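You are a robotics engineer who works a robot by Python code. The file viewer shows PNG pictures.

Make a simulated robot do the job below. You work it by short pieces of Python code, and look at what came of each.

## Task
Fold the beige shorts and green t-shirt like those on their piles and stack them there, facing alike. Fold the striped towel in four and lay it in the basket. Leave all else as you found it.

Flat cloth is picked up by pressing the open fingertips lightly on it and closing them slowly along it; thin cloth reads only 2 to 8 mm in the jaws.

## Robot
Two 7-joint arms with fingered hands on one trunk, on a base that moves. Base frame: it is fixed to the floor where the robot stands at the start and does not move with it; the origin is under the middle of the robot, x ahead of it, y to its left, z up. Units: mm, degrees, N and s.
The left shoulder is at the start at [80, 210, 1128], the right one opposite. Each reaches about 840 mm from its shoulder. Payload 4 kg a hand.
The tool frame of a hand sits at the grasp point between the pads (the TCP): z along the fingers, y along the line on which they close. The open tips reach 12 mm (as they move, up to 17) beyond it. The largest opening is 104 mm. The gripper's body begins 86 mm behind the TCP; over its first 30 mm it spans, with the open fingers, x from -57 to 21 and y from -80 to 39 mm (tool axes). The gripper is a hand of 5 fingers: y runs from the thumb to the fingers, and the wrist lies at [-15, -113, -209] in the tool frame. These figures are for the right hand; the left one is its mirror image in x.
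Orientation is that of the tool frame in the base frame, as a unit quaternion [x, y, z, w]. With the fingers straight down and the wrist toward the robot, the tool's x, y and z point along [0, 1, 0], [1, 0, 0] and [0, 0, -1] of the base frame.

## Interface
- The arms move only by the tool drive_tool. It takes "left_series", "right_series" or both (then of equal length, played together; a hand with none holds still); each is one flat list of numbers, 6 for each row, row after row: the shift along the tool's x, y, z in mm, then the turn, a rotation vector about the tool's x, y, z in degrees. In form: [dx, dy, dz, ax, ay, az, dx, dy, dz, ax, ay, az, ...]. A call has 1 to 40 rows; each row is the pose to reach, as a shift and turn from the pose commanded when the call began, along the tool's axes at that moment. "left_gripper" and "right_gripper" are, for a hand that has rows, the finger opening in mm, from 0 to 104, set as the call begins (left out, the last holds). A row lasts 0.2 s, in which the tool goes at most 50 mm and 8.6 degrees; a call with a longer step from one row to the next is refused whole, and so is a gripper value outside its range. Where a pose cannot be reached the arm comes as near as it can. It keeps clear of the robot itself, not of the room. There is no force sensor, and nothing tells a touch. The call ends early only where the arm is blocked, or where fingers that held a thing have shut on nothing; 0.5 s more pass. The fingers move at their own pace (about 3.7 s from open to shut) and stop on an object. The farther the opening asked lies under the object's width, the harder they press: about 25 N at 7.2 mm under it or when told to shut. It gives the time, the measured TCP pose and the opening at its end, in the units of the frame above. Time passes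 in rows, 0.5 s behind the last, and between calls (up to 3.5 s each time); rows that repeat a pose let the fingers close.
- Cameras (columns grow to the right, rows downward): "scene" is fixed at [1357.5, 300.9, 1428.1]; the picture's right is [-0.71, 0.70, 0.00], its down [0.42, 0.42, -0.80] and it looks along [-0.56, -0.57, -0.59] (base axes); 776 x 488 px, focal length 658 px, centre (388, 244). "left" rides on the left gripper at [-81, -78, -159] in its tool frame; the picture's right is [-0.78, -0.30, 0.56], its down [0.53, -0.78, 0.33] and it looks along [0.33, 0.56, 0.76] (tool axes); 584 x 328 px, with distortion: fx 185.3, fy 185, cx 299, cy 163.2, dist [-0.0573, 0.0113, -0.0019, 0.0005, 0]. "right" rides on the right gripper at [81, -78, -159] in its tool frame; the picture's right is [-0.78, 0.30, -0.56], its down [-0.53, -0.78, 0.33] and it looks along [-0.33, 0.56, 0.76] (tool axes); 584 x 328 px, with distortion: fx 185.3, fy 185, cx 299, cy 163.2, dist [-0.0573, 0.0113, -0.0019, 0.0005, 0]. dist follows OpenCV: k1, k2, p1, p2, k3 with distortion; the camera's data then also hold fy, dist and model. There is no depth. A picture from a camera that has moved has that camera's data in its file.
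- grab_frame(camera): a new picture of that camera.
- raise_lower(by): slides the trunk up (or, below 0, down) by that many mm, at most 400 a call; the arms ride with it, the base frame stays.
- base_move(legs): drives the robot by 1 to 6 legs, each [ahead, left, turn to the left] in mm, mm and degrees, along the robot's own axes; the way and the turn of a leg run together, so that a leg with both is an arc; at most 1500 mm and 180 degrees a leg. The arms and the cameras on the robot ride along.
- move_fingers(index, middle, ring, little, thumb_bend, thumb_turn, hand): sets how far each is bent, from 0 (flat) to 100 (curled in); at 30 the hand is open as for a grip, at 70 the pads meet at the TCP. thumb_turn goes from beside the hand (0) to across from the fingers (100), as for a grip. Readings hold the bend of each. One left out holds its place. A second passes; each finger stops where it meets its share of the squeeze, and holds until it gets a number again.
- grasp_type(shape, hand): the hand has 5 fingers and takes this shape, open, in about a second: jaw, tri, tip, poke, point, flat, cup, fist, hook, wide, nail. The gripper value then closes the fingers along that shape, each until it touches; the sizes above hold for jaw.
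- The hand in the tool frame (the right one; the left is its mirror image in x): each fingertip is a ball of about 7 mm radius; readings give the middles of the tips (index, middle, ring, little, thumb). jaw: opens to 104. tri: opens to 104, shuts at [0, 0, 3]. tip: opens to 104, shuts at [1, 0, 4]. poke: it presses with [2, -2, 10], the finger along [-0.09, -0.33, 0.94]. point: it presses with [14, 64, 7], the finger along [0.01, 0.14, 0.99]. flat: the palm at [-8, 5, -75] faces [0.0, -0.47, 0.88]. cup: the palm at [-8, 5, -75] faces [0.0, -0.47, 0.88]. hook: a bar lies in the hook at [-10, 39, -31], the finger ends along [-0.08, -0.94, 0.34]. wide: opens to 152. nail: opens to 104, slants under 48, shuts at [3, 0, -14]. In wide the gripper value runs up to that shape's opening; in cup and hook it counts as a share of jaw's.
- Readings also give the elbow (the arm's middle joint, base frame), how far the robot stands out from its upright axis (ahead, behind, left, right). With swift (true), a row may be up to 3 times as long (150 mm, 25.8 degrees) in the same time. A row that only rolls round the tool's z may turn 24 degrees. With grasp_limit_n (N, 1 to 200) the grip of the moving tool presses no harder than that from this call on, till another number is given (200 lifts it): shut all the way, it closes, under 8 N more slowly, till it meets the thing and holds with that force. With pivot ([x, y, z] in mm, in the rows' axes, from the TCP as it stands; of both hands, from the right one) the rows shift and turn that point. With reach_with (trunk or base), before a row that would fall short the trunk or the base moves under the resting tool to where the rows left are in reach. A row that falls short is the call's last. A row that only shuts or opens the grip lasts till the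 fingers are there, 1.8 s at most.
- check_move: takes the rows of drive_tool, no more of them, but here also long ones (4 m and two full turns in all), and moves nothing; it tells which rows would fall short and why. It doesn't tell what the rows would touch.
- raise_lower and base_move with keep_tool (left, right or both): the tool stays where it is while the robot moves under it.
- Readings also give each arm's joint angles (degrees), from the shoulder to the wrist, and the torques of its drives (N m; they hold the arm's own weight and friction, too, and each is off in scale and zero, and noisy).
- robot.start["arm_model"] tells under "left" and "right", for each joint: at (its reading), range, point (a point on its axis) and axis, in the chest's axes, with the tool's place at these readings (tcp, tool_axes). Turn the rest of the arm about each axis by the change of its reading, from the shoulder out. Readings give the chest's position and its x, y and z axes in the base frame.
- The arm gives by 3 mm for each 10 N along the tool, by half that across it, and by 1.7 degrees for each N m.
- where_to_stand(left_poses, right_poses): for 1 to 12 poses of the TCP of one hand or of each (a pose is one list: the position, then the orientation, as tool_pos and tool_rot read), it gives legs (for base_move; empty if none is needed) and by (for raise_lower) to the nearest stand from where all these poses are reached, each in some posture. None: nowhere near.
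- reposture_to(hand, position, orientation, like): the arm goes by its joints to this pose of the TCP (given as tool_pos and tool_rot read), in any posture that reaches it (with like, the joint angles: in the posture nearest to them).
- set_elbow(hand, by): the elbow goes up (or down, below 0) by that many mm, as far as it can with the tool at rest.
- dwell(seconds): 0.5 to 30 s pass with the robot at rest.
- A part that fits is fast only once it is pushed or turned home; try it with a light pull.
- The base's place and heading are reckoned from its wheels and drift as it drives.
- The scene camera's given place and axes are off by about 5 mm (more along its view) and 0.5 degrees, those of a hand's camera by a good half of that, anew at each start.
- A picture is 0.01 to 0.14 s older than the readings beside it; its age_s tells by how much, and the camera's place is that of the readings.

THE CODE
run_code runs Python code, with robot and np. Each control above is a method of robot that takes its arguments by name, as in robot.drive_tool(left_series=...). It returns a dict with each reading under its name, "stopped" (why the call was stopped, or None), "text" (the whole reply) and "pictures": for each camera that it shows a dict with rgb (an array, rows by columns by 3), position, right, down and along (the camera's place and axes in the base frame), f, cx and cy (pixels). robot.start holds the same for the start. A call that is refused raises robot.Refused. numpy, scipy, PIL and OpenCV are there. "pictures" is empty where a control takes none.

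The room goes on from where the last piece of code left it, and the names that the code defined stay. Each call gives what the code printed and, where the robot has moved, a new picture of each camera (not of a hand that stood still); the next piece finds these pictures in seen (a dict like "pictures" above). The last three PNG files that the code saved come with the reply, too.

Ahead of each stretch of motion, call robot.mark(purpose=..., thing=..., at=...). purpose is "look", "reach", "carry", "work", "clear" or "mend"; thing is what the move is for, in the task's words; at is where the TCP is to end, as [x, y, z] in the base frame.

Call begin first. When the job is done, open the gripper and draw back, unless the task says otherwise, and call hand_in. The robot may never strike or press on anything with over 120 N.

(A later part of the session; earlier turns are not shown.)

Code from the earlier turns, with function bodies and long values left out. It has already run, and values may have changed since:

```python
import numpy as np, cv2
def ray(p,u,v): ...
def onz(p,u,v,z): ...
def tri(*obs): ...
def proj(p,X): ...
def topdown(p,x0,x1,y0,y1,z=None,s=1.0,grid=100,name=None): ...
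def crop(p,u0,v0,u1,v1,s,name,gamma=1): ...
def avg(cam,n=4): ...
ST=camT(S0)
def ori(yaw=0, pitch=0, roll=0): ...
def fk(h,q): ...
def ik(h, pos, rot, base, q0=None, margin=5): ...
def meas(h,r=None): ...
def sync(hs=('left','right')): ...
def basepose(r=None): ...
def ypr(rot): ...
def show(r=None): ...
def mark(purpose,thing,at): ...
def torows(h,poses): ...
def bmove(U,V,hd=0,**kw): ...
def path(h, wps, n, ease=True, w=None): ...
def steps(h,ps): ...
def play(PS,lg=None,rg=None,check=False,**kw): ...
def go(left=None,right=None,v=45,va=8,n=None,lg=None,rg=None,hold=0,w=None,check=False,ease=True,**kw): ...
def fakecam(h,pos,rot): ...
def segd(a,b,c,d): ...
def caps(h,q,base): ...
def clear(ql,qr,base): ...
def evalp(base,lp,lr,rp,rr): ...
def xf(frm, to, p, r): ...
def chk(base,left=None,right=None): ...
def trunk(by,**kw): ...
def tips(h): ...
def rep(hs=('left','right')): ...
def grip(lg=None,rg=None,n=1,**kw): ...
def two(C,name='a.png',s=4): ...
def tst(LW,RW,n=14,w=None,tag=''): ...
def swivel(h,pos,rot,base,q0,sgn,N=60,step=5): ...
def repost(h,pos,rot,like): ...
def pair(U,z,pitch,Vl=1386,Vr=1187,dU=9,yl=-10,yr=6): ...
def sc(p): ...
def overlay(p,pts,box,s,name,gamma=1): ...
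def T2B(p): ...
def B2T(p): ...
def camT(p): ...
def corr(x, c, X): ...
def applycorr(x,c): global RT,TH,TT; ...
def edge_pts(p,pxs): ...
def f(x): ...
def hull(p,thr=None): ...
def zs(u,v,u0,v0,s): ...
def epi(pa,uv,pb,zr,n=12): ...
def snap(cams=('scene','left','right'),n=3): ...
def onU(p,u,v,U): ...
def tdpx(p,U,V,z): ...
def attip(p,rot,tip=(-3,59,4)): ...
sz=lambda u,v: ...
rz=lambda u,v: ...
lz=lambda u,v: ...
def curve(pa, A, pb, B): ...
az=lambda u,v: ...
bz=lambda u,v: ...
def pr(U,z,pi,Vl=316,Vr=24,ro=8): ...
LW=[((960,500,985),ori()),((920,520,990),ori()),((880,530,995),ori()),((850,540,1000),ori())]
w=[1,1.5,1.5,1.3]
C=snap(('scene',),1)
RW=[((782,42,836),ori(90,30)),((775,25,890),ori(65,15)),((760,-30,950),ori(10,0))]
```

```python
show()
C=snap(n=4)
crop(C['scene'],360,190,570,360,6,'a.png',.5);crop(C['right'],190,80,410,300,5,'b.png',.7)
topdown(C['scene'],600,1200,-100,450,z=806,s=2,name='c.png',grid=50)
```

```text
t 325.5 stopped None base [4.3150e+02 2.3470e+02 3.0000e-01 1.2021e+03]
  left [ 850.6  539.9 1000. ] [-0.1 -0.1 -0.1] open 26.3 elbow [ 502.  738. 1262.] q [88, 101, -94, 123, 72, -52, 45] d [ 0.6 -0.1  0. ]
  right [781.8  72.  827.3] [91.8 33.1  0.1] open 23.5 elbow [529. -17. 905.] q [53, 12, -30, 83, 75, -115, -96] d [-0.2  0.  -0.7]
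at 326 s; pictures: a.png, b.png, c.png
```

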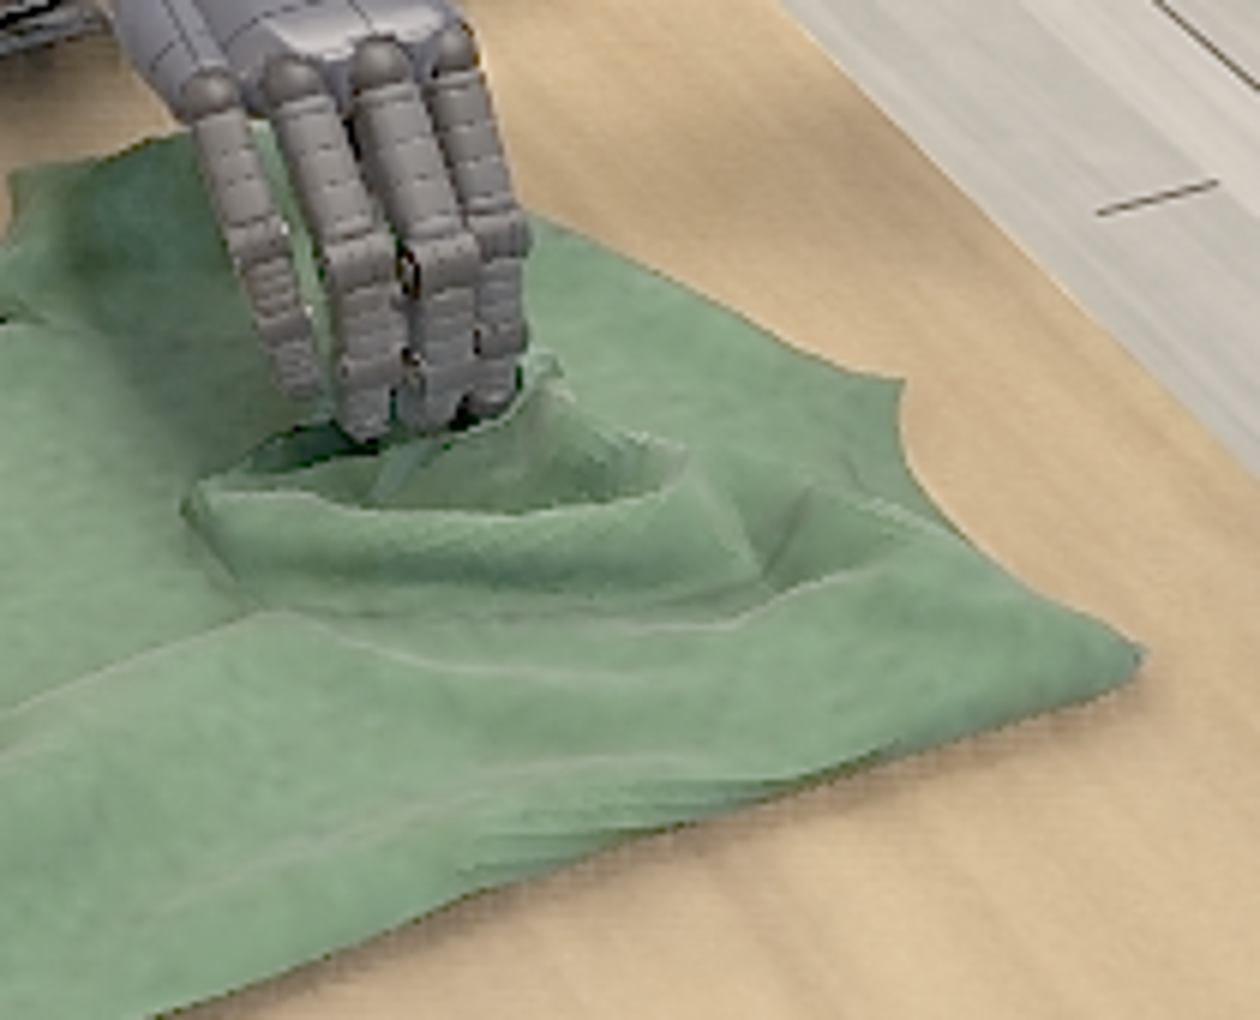

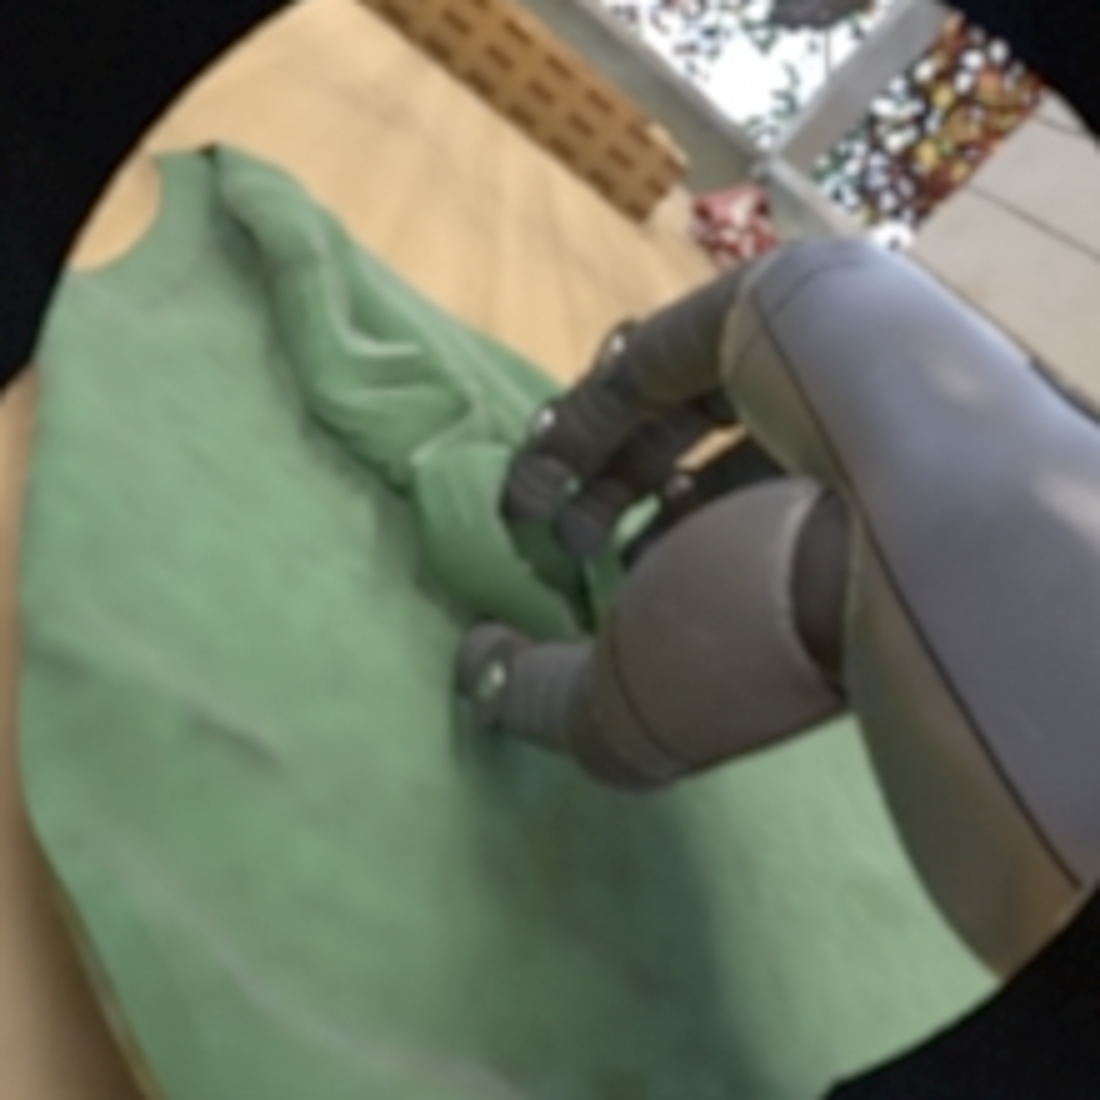

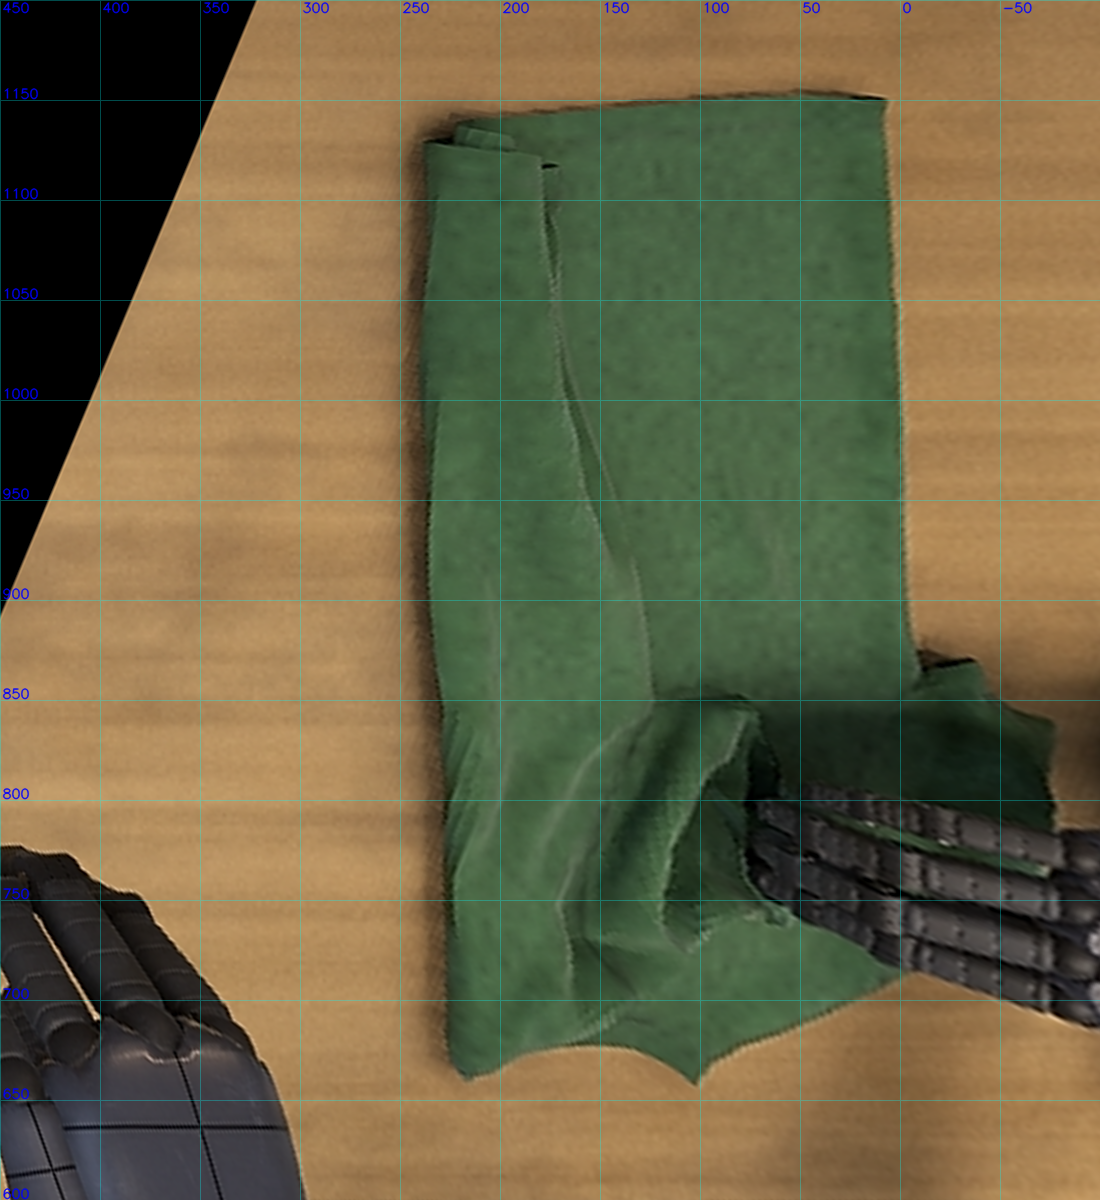

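```python
import time, inspect
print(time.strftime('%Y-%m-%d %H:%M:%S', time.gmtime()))
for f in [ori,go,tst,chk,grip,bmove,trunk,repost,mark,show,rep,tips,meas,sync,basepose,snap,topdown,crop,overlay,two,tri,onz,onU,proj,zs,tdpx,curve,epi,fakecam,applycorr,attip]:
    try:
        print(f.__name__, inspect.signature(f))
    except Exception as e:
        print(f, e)
C=snap(['scene','left','right'],3)
print(C.keys())
show()
topdown(C['scene'],560,1330,-400,600,803,1.2,'td.png',50)
crop(C['right'],0,0,584,328,2,'r.png')
crop(C['left'],0,0,584,328,2,'l.png')
```

```text
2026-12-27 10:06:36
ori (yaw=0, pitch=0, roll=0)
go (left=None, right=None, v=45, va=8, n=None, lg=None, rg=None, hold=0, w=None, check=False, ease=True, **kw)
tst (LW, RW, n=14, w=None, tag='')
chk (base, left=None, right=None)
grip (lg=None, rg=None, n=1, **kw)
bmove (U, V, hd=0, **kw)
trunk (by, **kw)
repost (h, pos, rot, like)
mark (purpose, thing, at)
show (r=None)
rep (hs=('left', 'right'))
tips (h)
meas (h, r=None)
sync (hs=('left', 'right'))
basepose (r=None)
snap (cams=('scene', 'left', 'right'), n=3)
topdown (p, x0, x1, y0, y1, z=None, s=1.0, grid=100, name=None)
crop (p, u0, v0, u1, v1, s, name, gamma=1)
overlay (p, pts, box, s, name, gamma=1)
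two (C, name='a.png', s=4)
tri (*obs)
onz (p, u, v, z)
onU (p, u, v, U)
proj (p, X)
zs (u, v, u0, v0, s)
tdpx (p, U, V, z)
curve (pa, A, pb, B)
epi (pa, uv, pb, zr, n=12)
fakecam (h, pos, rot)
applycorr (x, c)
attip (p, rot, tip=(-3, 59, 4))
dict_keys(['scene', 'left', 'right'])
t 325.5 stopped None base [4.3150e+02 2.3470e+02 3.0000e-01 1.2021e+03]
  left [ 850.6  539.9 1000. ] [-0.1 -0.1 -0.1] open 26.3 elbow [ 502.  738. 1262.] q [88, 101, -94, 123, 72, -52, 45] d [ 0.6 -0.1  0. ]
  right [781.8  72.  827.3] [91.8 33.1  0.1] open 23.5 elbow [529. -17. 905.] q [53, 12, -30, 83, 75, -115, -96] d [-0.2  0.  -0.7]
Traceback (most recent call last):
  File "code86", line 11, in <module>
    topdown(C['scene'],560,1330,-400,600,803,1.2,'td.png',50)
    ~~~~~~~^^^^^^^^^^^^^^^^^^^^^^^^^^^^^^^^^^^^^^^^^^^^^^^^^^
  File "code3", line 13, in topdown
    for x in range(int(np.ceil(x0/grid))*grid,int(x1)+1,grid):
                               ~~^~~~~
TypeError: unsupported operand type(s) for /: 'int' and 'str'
at 326 s; pictures: none, as the robot has not moved
```

```python
topdown(C['scene'],560,1330,-400,600,z=803,s=1.2,grid=50,name='td.png')
crop(C['right'],0,0,584,328,2,'r.png')
crop(C['left'],0,0,584,328,2,'l.png')
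```

```text
at 326 s; pictures: td.png, r.png, l.png
```

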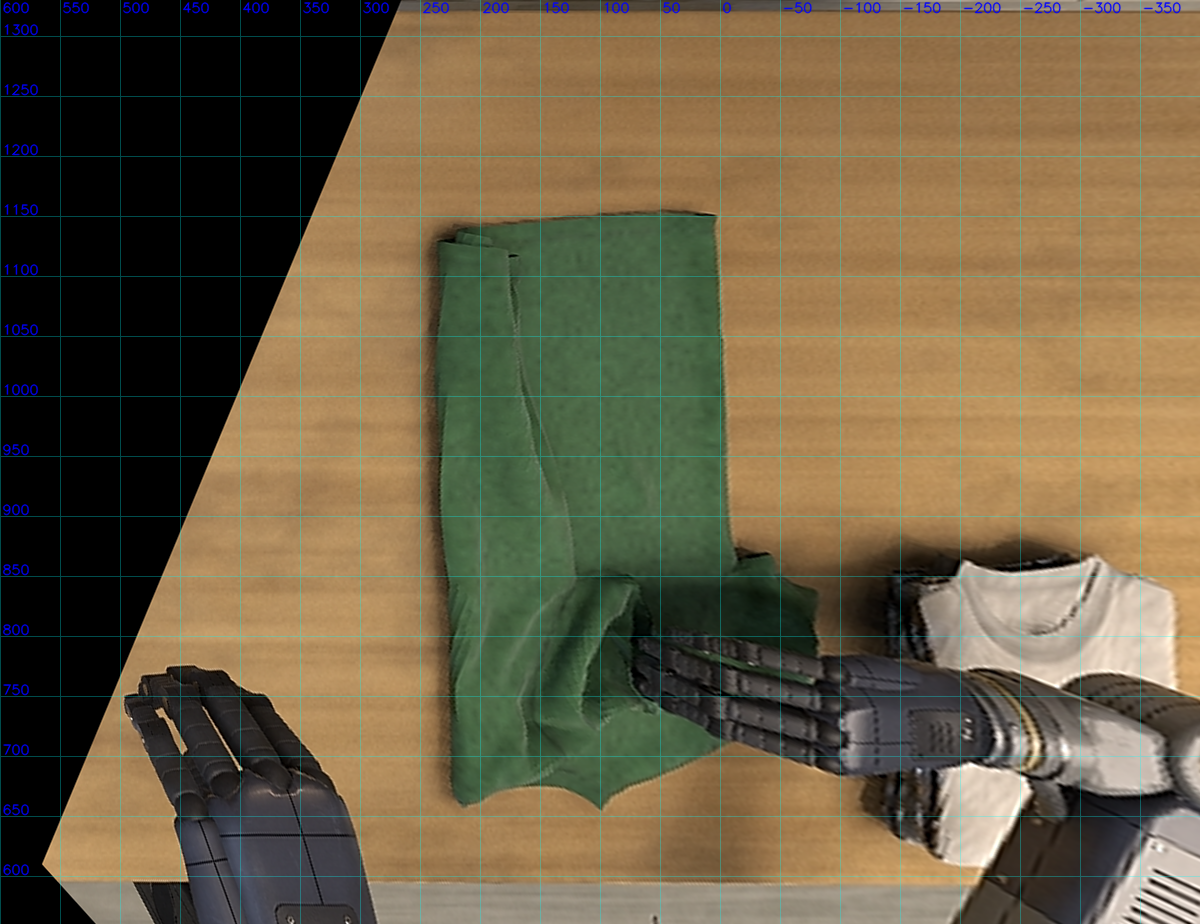

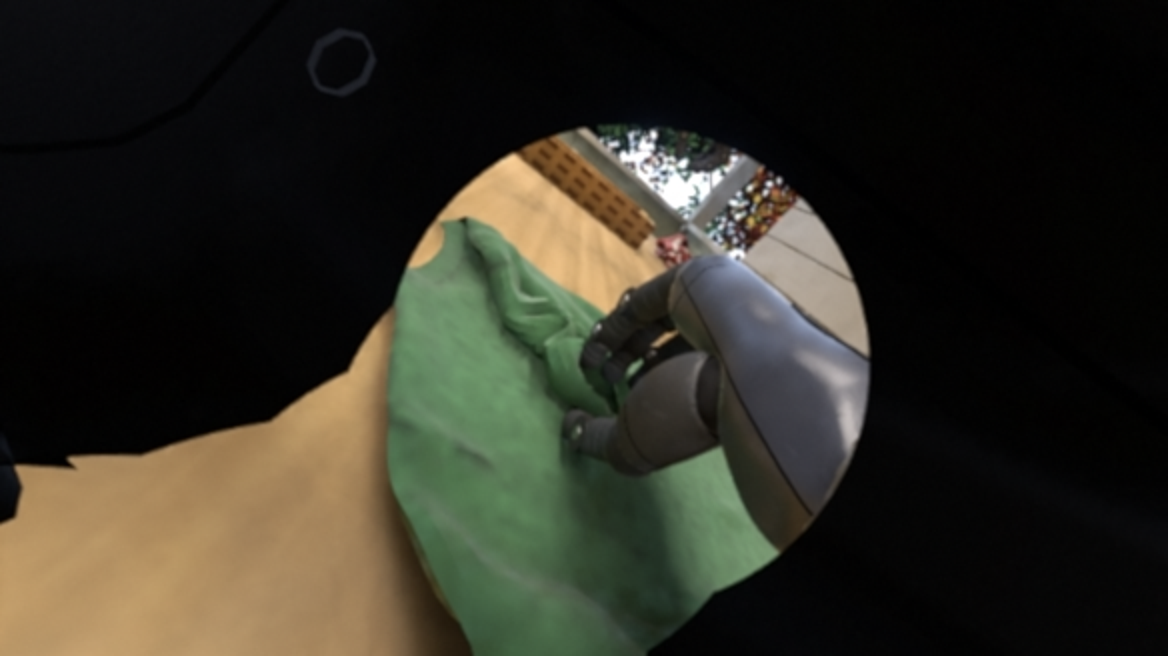

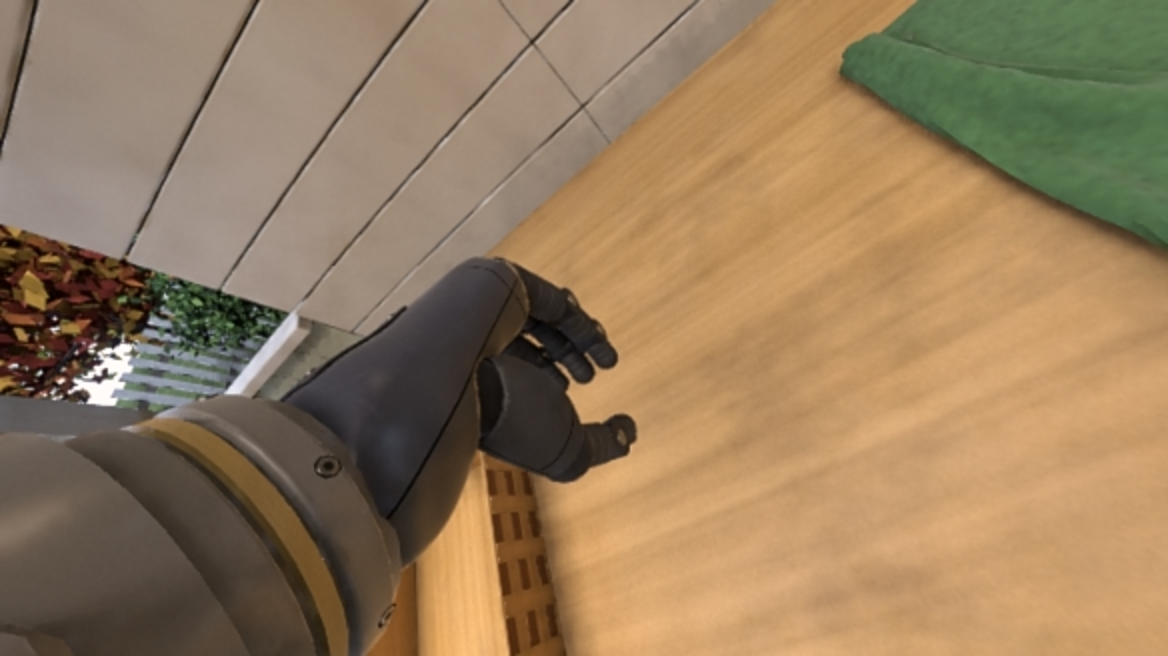

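```python
sc=C['scene']
crop(sc,0,0,776,488,1.6,'a.png')
pts=np.array([proj(sc,np.array(p)) for p in [(640,300,803),(1160,300,803),(640,-100,803),(1160,-100,803)]])
print(pts)
u0,v0=pts.min(0).astype(int); u1,v1=pts.max(0).astype(int)
crop(sc,max(u0,0),max(v0,0),min(u1,776),min(v1,488),3,'b.png',1.3)
topdown(ST,560,960,-420,-40,z=826,s=2.4,grid=50,name='td.png')
print(tips('right'))
```

```text
[[597.63139432 333.39972096]
 [209.72623494 460.45637973]
 [459.82458159 189.08600401]
 [162.75182979 256.70642598]]
[[775.44971332  91.36442471 834.66848238]
 [792.38731937  90.42174291 834.53117908]
 [809.34042812  89.06961391 837.5879504 ]
 [825.28135558  85.10704113 848.6335309 ]
 [782.73435587  56.17553491 813.15648532]]
at 326 s; pictures: a.png, b.png, td.png
```

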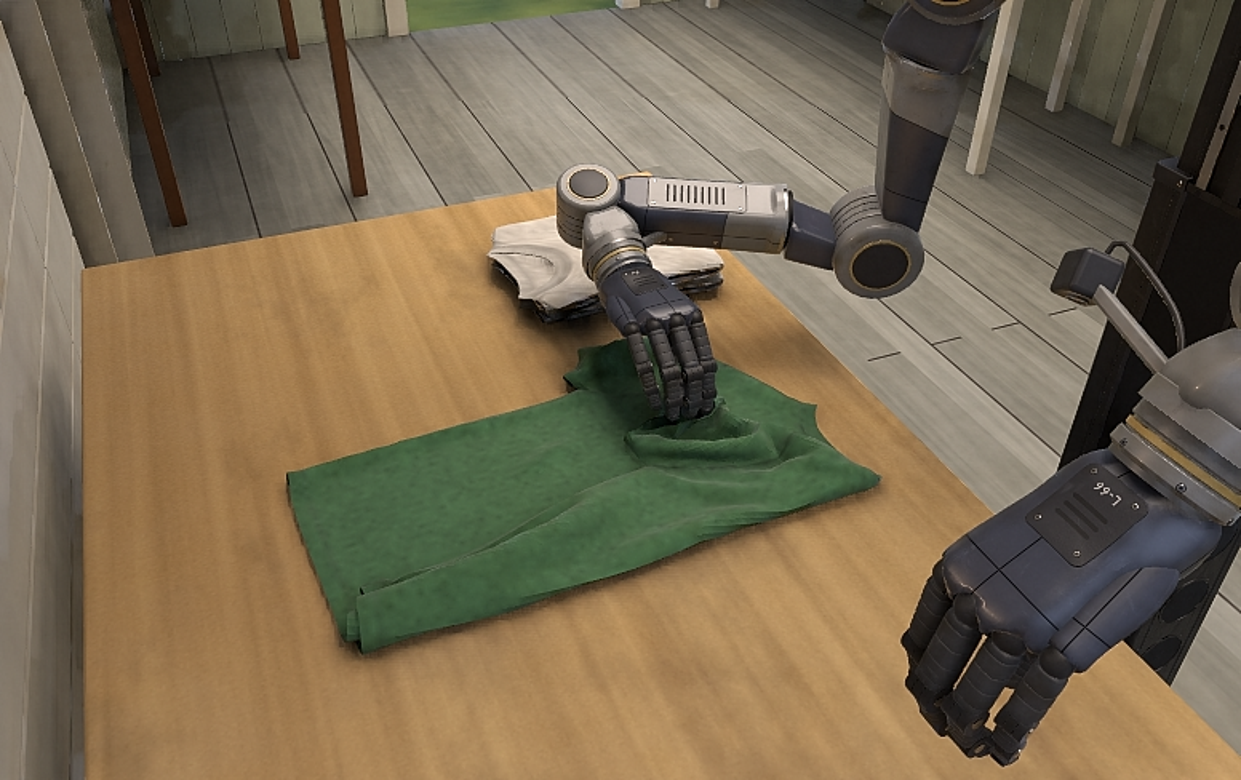

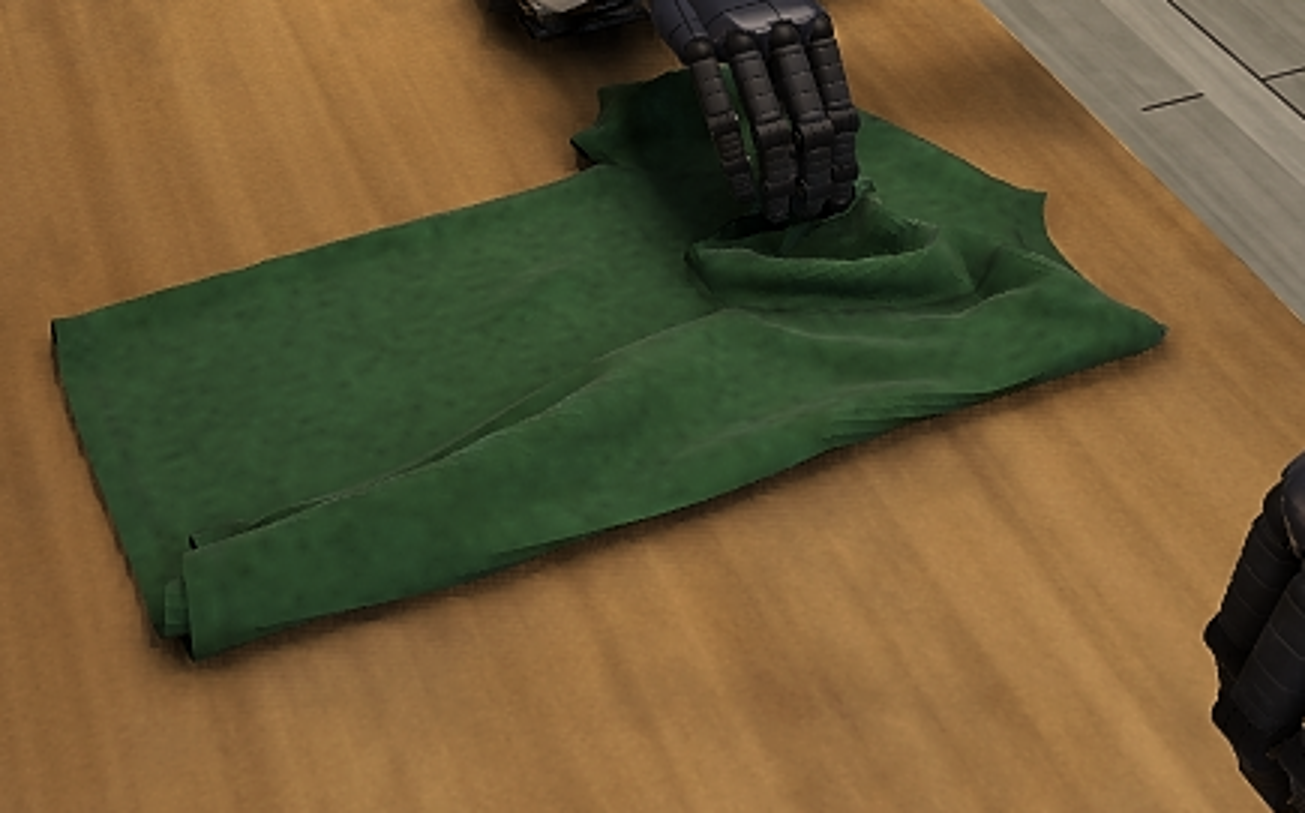

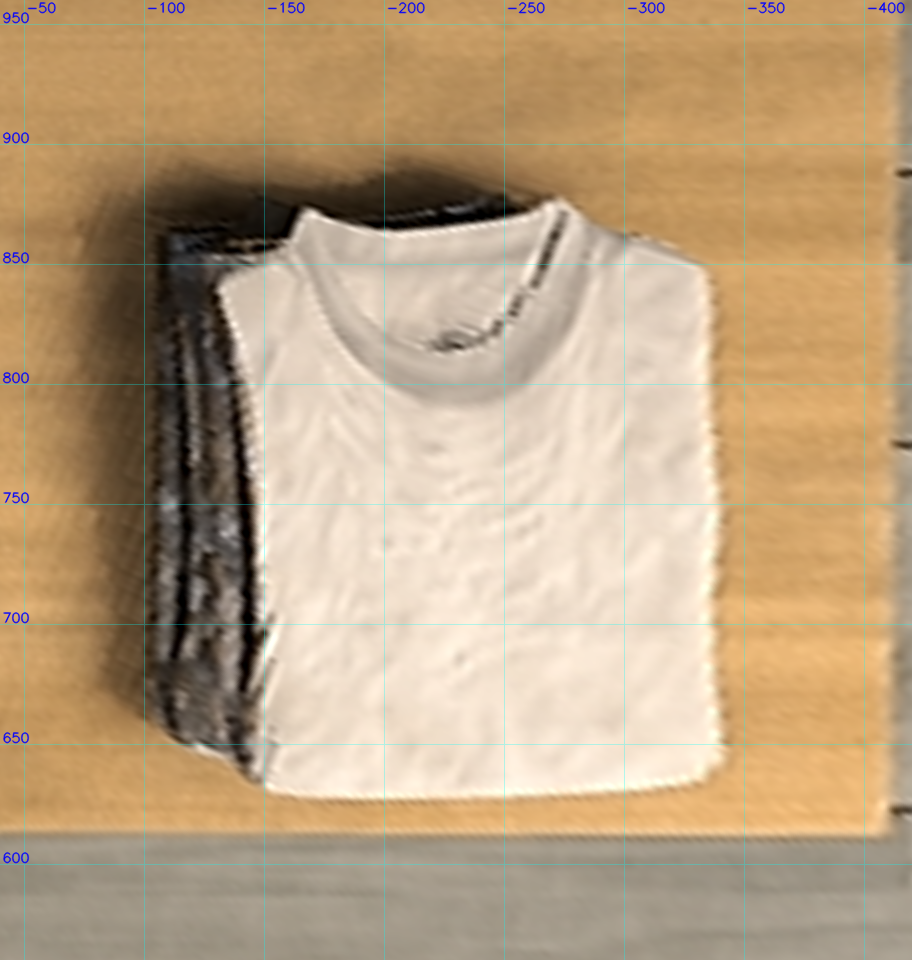

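```python
crop(C['right'],250,130,380,260,7,'r.png',1.4)
crop(sc,380,220,500,310,8,'b.png',1.8)
RW=[((782,100,880),ori(90,25,0)),((785,170,945),ori(88,15,0)),((788,250,962),ori(85,10,0))]
print(tst(None,RW,8))
RW2=RW+[((790,330,935),ori(82,8,0)),((790,395,860),ori(80,8,0))]
print(tst(None,RW2,12))
```

```text
every row is in reach
True
 every row is in reach
True
at 326 s; pictures: scene, r.png, b.png
```

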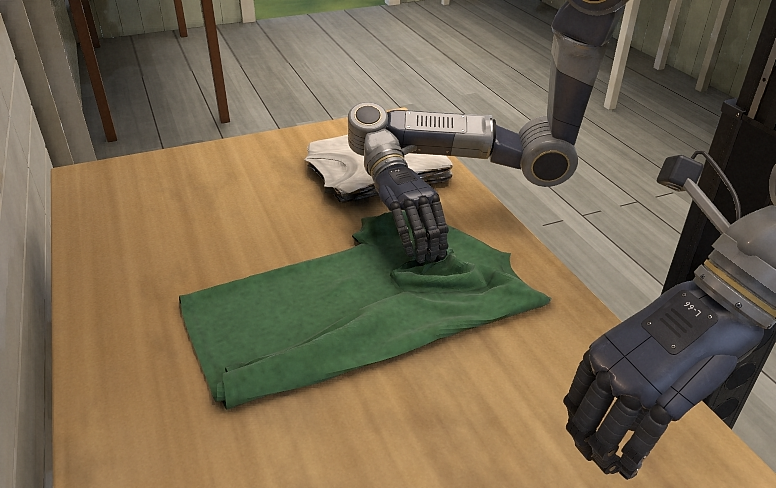

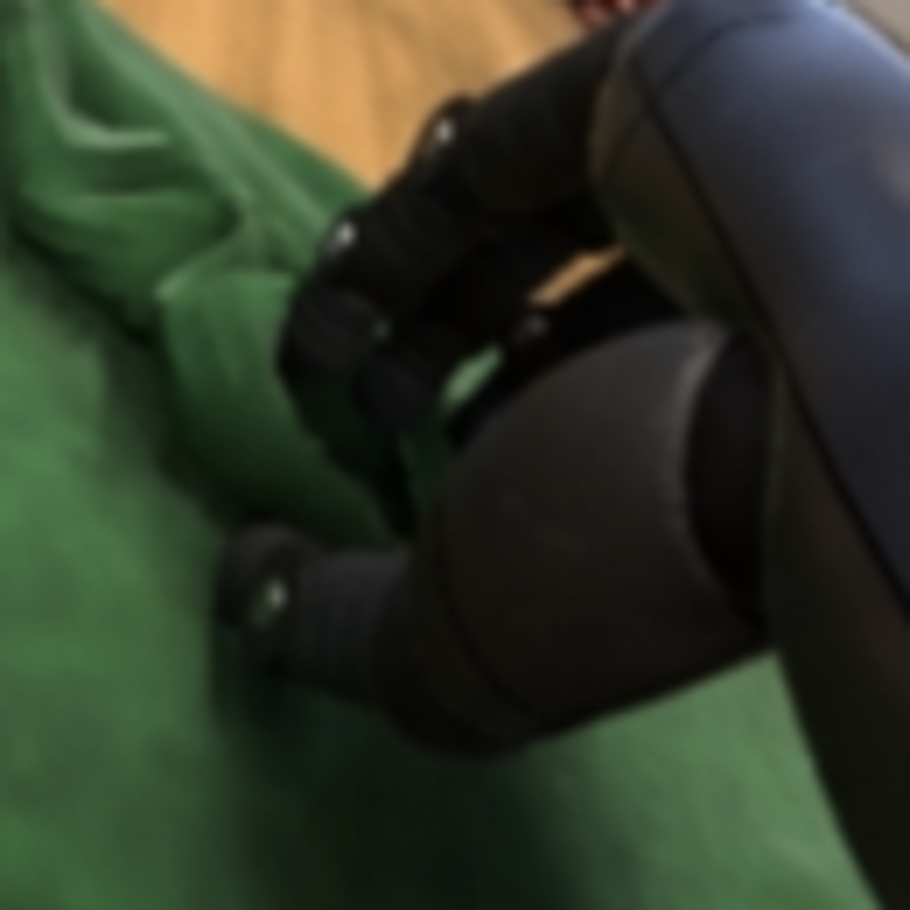

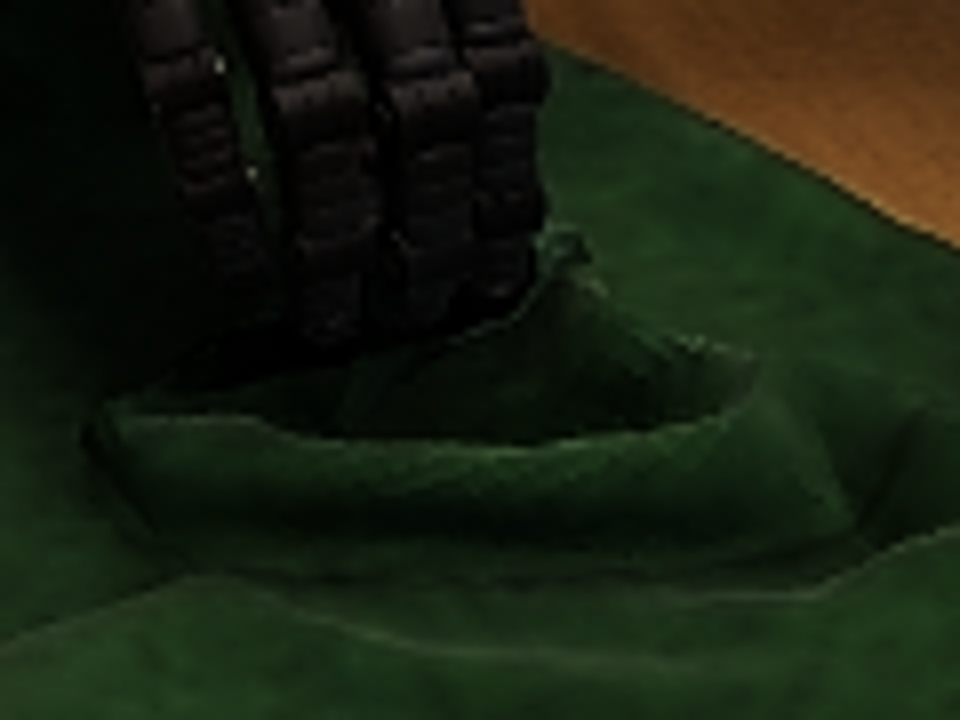

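```python
mark('mend','green t-shirt: left side folded in too far, open it again',(788,250,962))
grip(None,0,n=2)
go(right=RW,v=40)
show()
C=snap(['scene','left','right'],3)
two(C)
crop(C['scene'],150,120,640,440,2.5,'b.png',1.4)
```

```text
t 329.8 stopped None base [4.3150e+02 2.3470e+02 3.0000e-01 1.2023e+03]
  left [ 850.5  540.1 1000. ] [-0.1 -0.1 -0.1] open 26.3 elbow [ 502.  738. 1262.] q [88, 101, -94, 123, 72, -52, 45] d [0.5 0.1 0. ]
  right [788.2 250.7 961.1] [85.1  9.9  0.1] open 0.0 elbow [630. -37. 933.] q [21, 29, -44, 114, 59, -95, -33] d [ 0.2  0.7 -0.9]
at 330 s; pictures: scene, right, a.png, b.png
```

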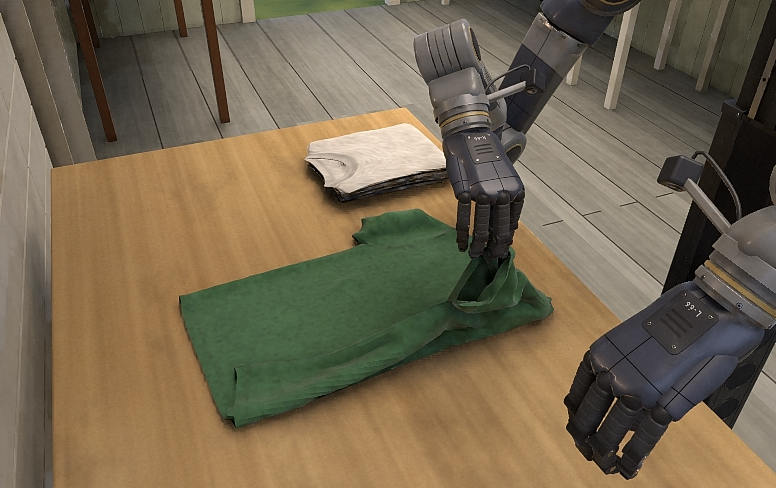

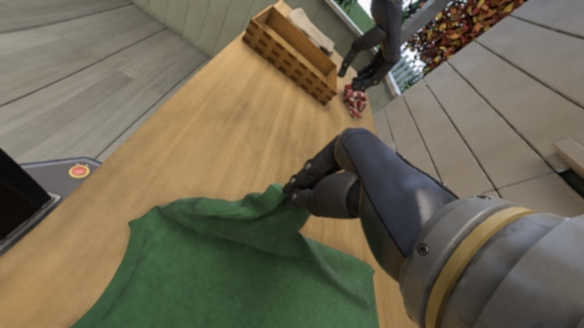

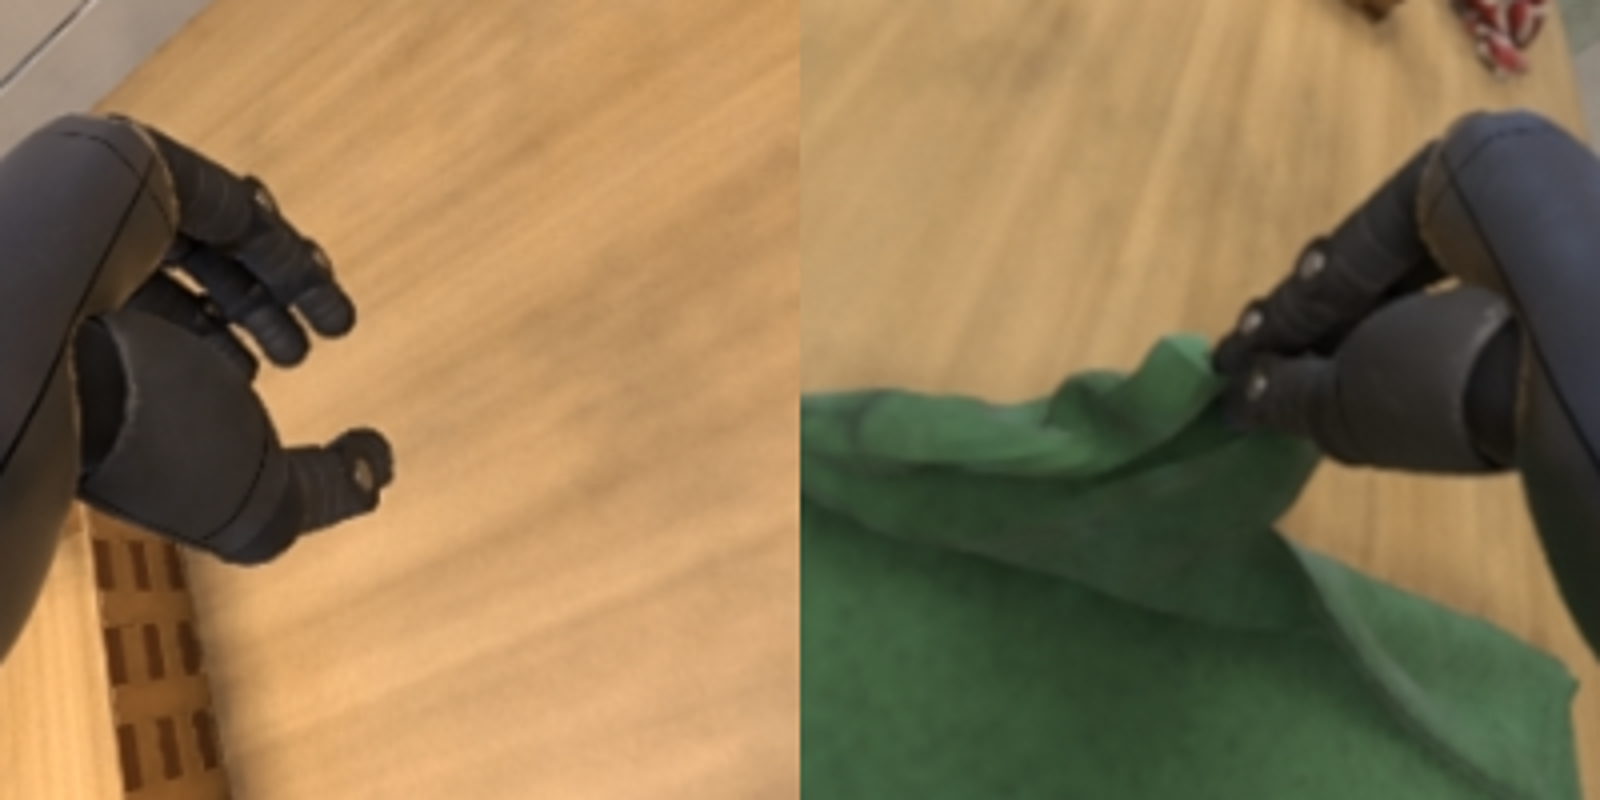

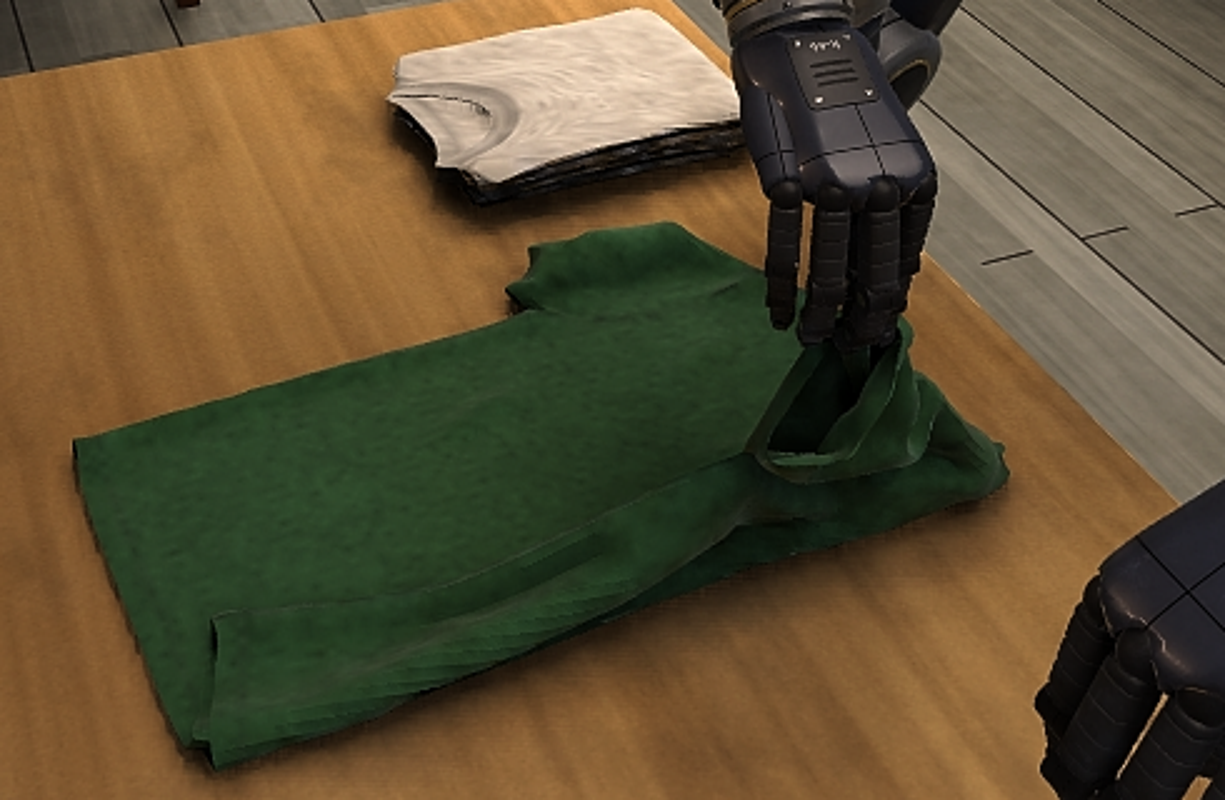

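```python
mark('mend','green t-shirt: open the left side again',(785,385,885))
go(right=[((786,325,942),ori(83,8,0)),((785,385,885),ori(80,8,0))],v=35)
show()
C=snap(['scene','left','right'],3)
topdown(C['scene'],560,1250,-200,560,z=803,s=1.4,grid=50,name='td.png')
crop(C['scene'],150,150,680,488,2.3,'b.png',1.4)
crop(C['left'],0,0,584,328,2,'l.png')
```

```text
t 332.2 stopped None base [4.3150e+02 2.3470e+02 3.0000e-01 1.2023e+03]
  left [850.5 540.5 999.9] [-0.1 -0.1 -0.1] open 26.3 elbow [ 502.  738. 1262.] q [88, 101, -94, 123, 72, -52, 45] d [ 0.5  0.5 -0.1]
  right [785.  384.7 884.2] [80.3  8.2 -0.3] open 0.0 elbow [645.   9. 934.] q [-1, 29, -51, 98, 40, -72, -20] d [ 0.  -0.3 -0.8]
at 332 s; pictures: scene, right, td.png, b.png, l.png
```

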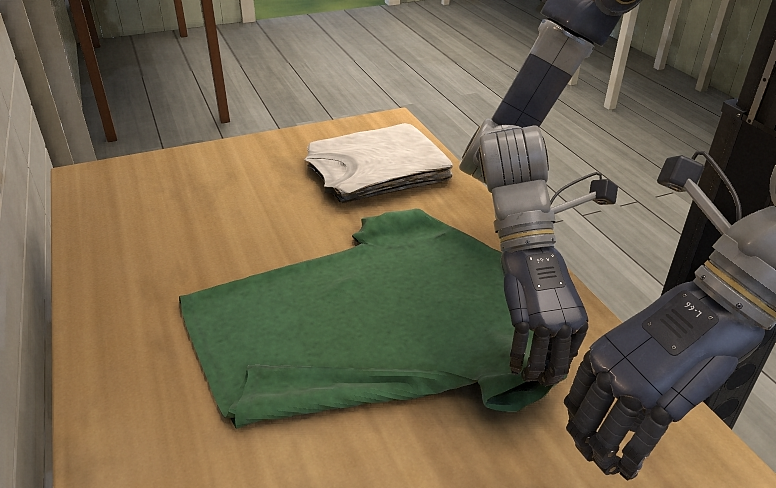

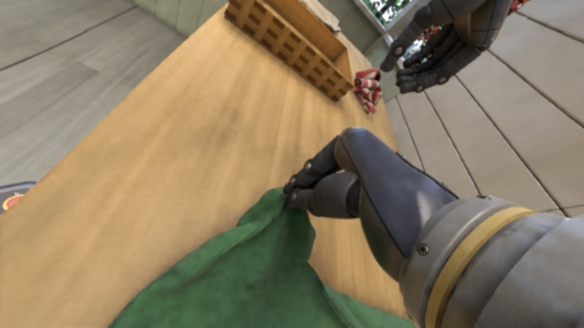

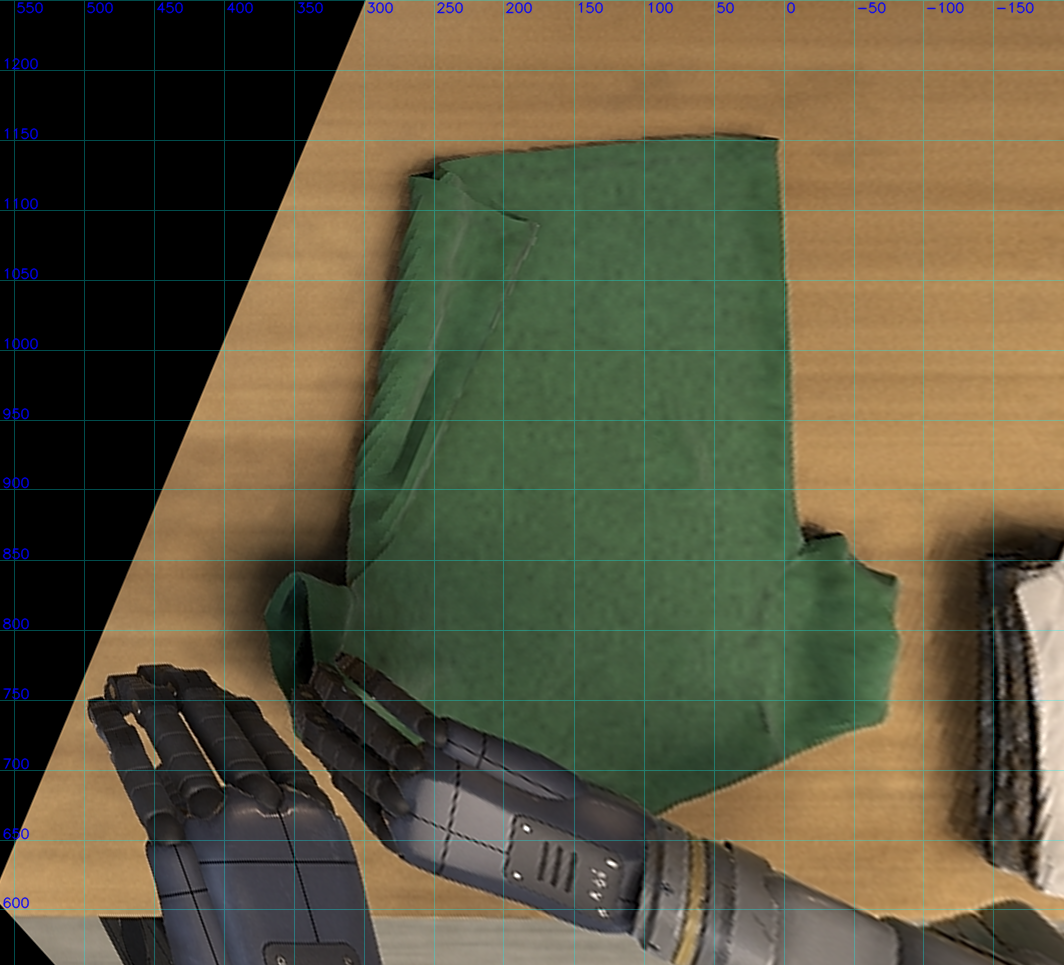

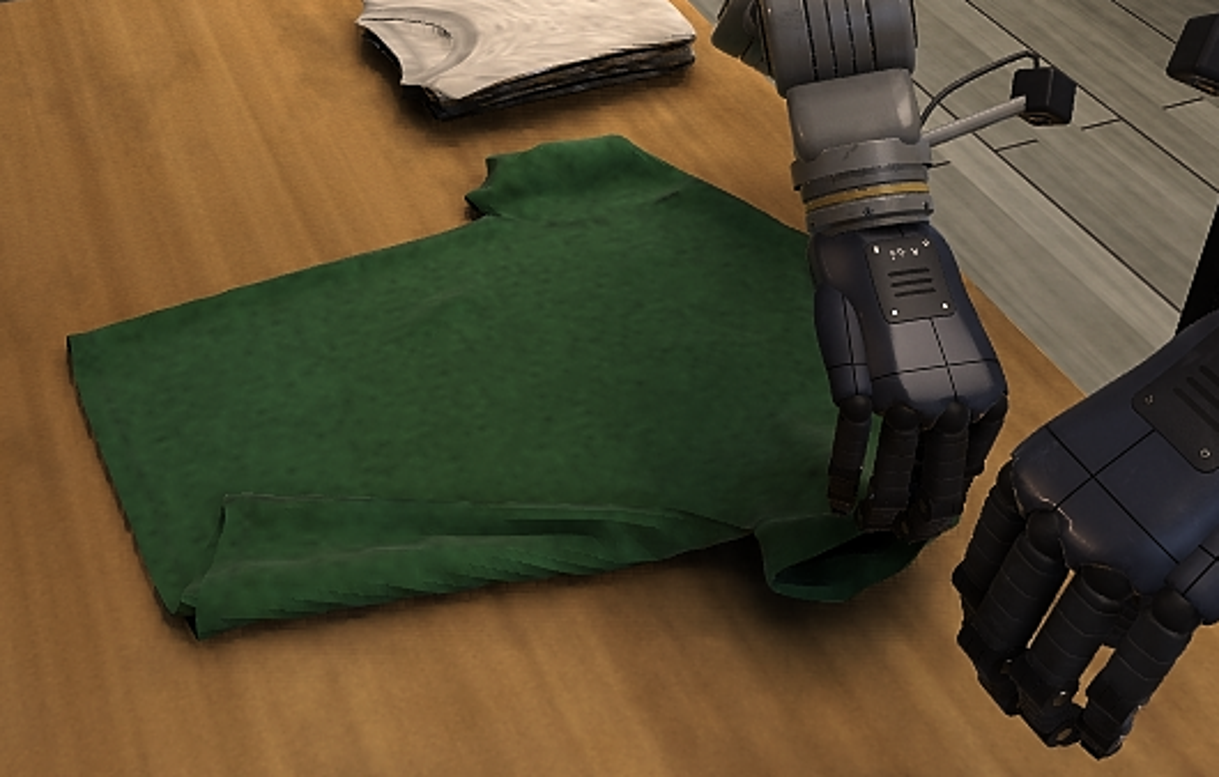

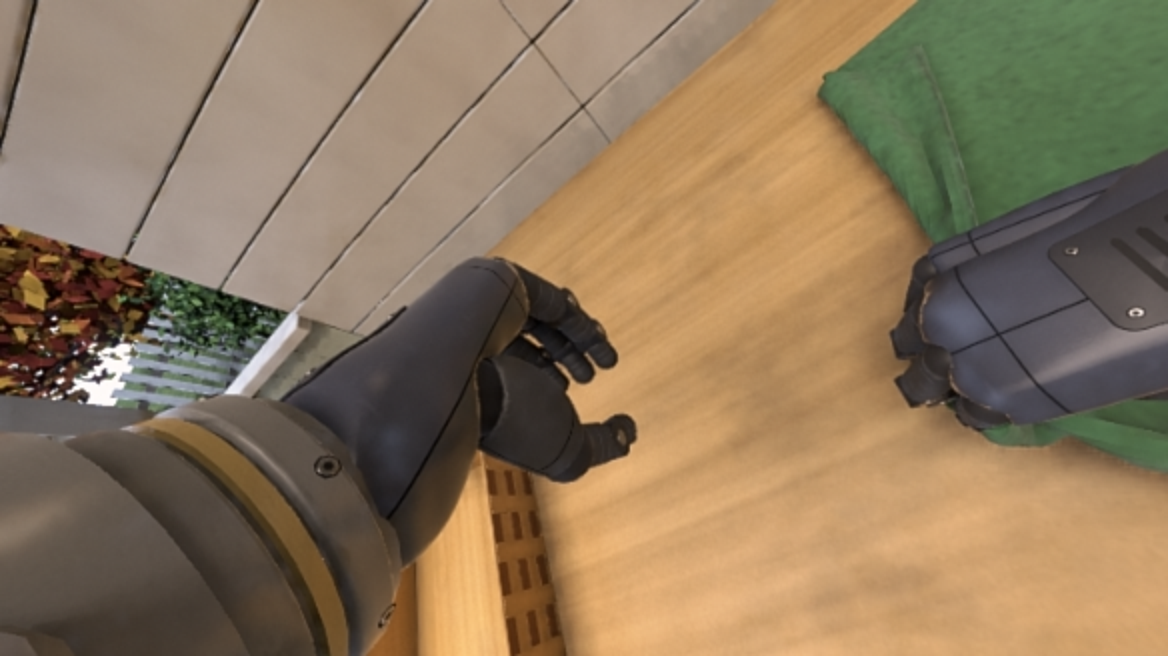

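```python
mark('work','green t-shirt: fold the left side in',(790,165,850))
RW=[((786,310,888),ori(82,8,0)),((788,235,878),ori(84,10,0)),((790,165,850),ori(86,12,0))]
go(right=RW,v=30)
show()
C=snap(['scene','left','right'],3)
topdown(C['scene'],560,1250,-200,560,z=806,s=1.4,grid=50,name='td.png')
crop(C['scene'],150,150,680,488,2.3,'b.png',1.4)
crop(C['right'],0,0,584,328,2,'r.png')
```

```text
t 334.8 stopped None base [4.3150e+02 2.3470e+02 3.0000e-01 1.2024e+03]
  left [850.6 540.3 999.9] [-0.1 -0.1 -0.1] open 26.3 elbow [ 502.  738. 1262.] q [88, 101, -94, 123, 72, -52, 45] d [ 0.6  0.3 -0.1]
  right [790.3 164.5 849.8] [86.  12.1 -0.1] open 0.0 elbow [521.  -3. 903.] q [41, 8, -41, 106, 55, -100, -70] d [ 0.3 -0.5 -0.2]
at 335 s; pictures: scene, right, td.png, b.png, r.png
```

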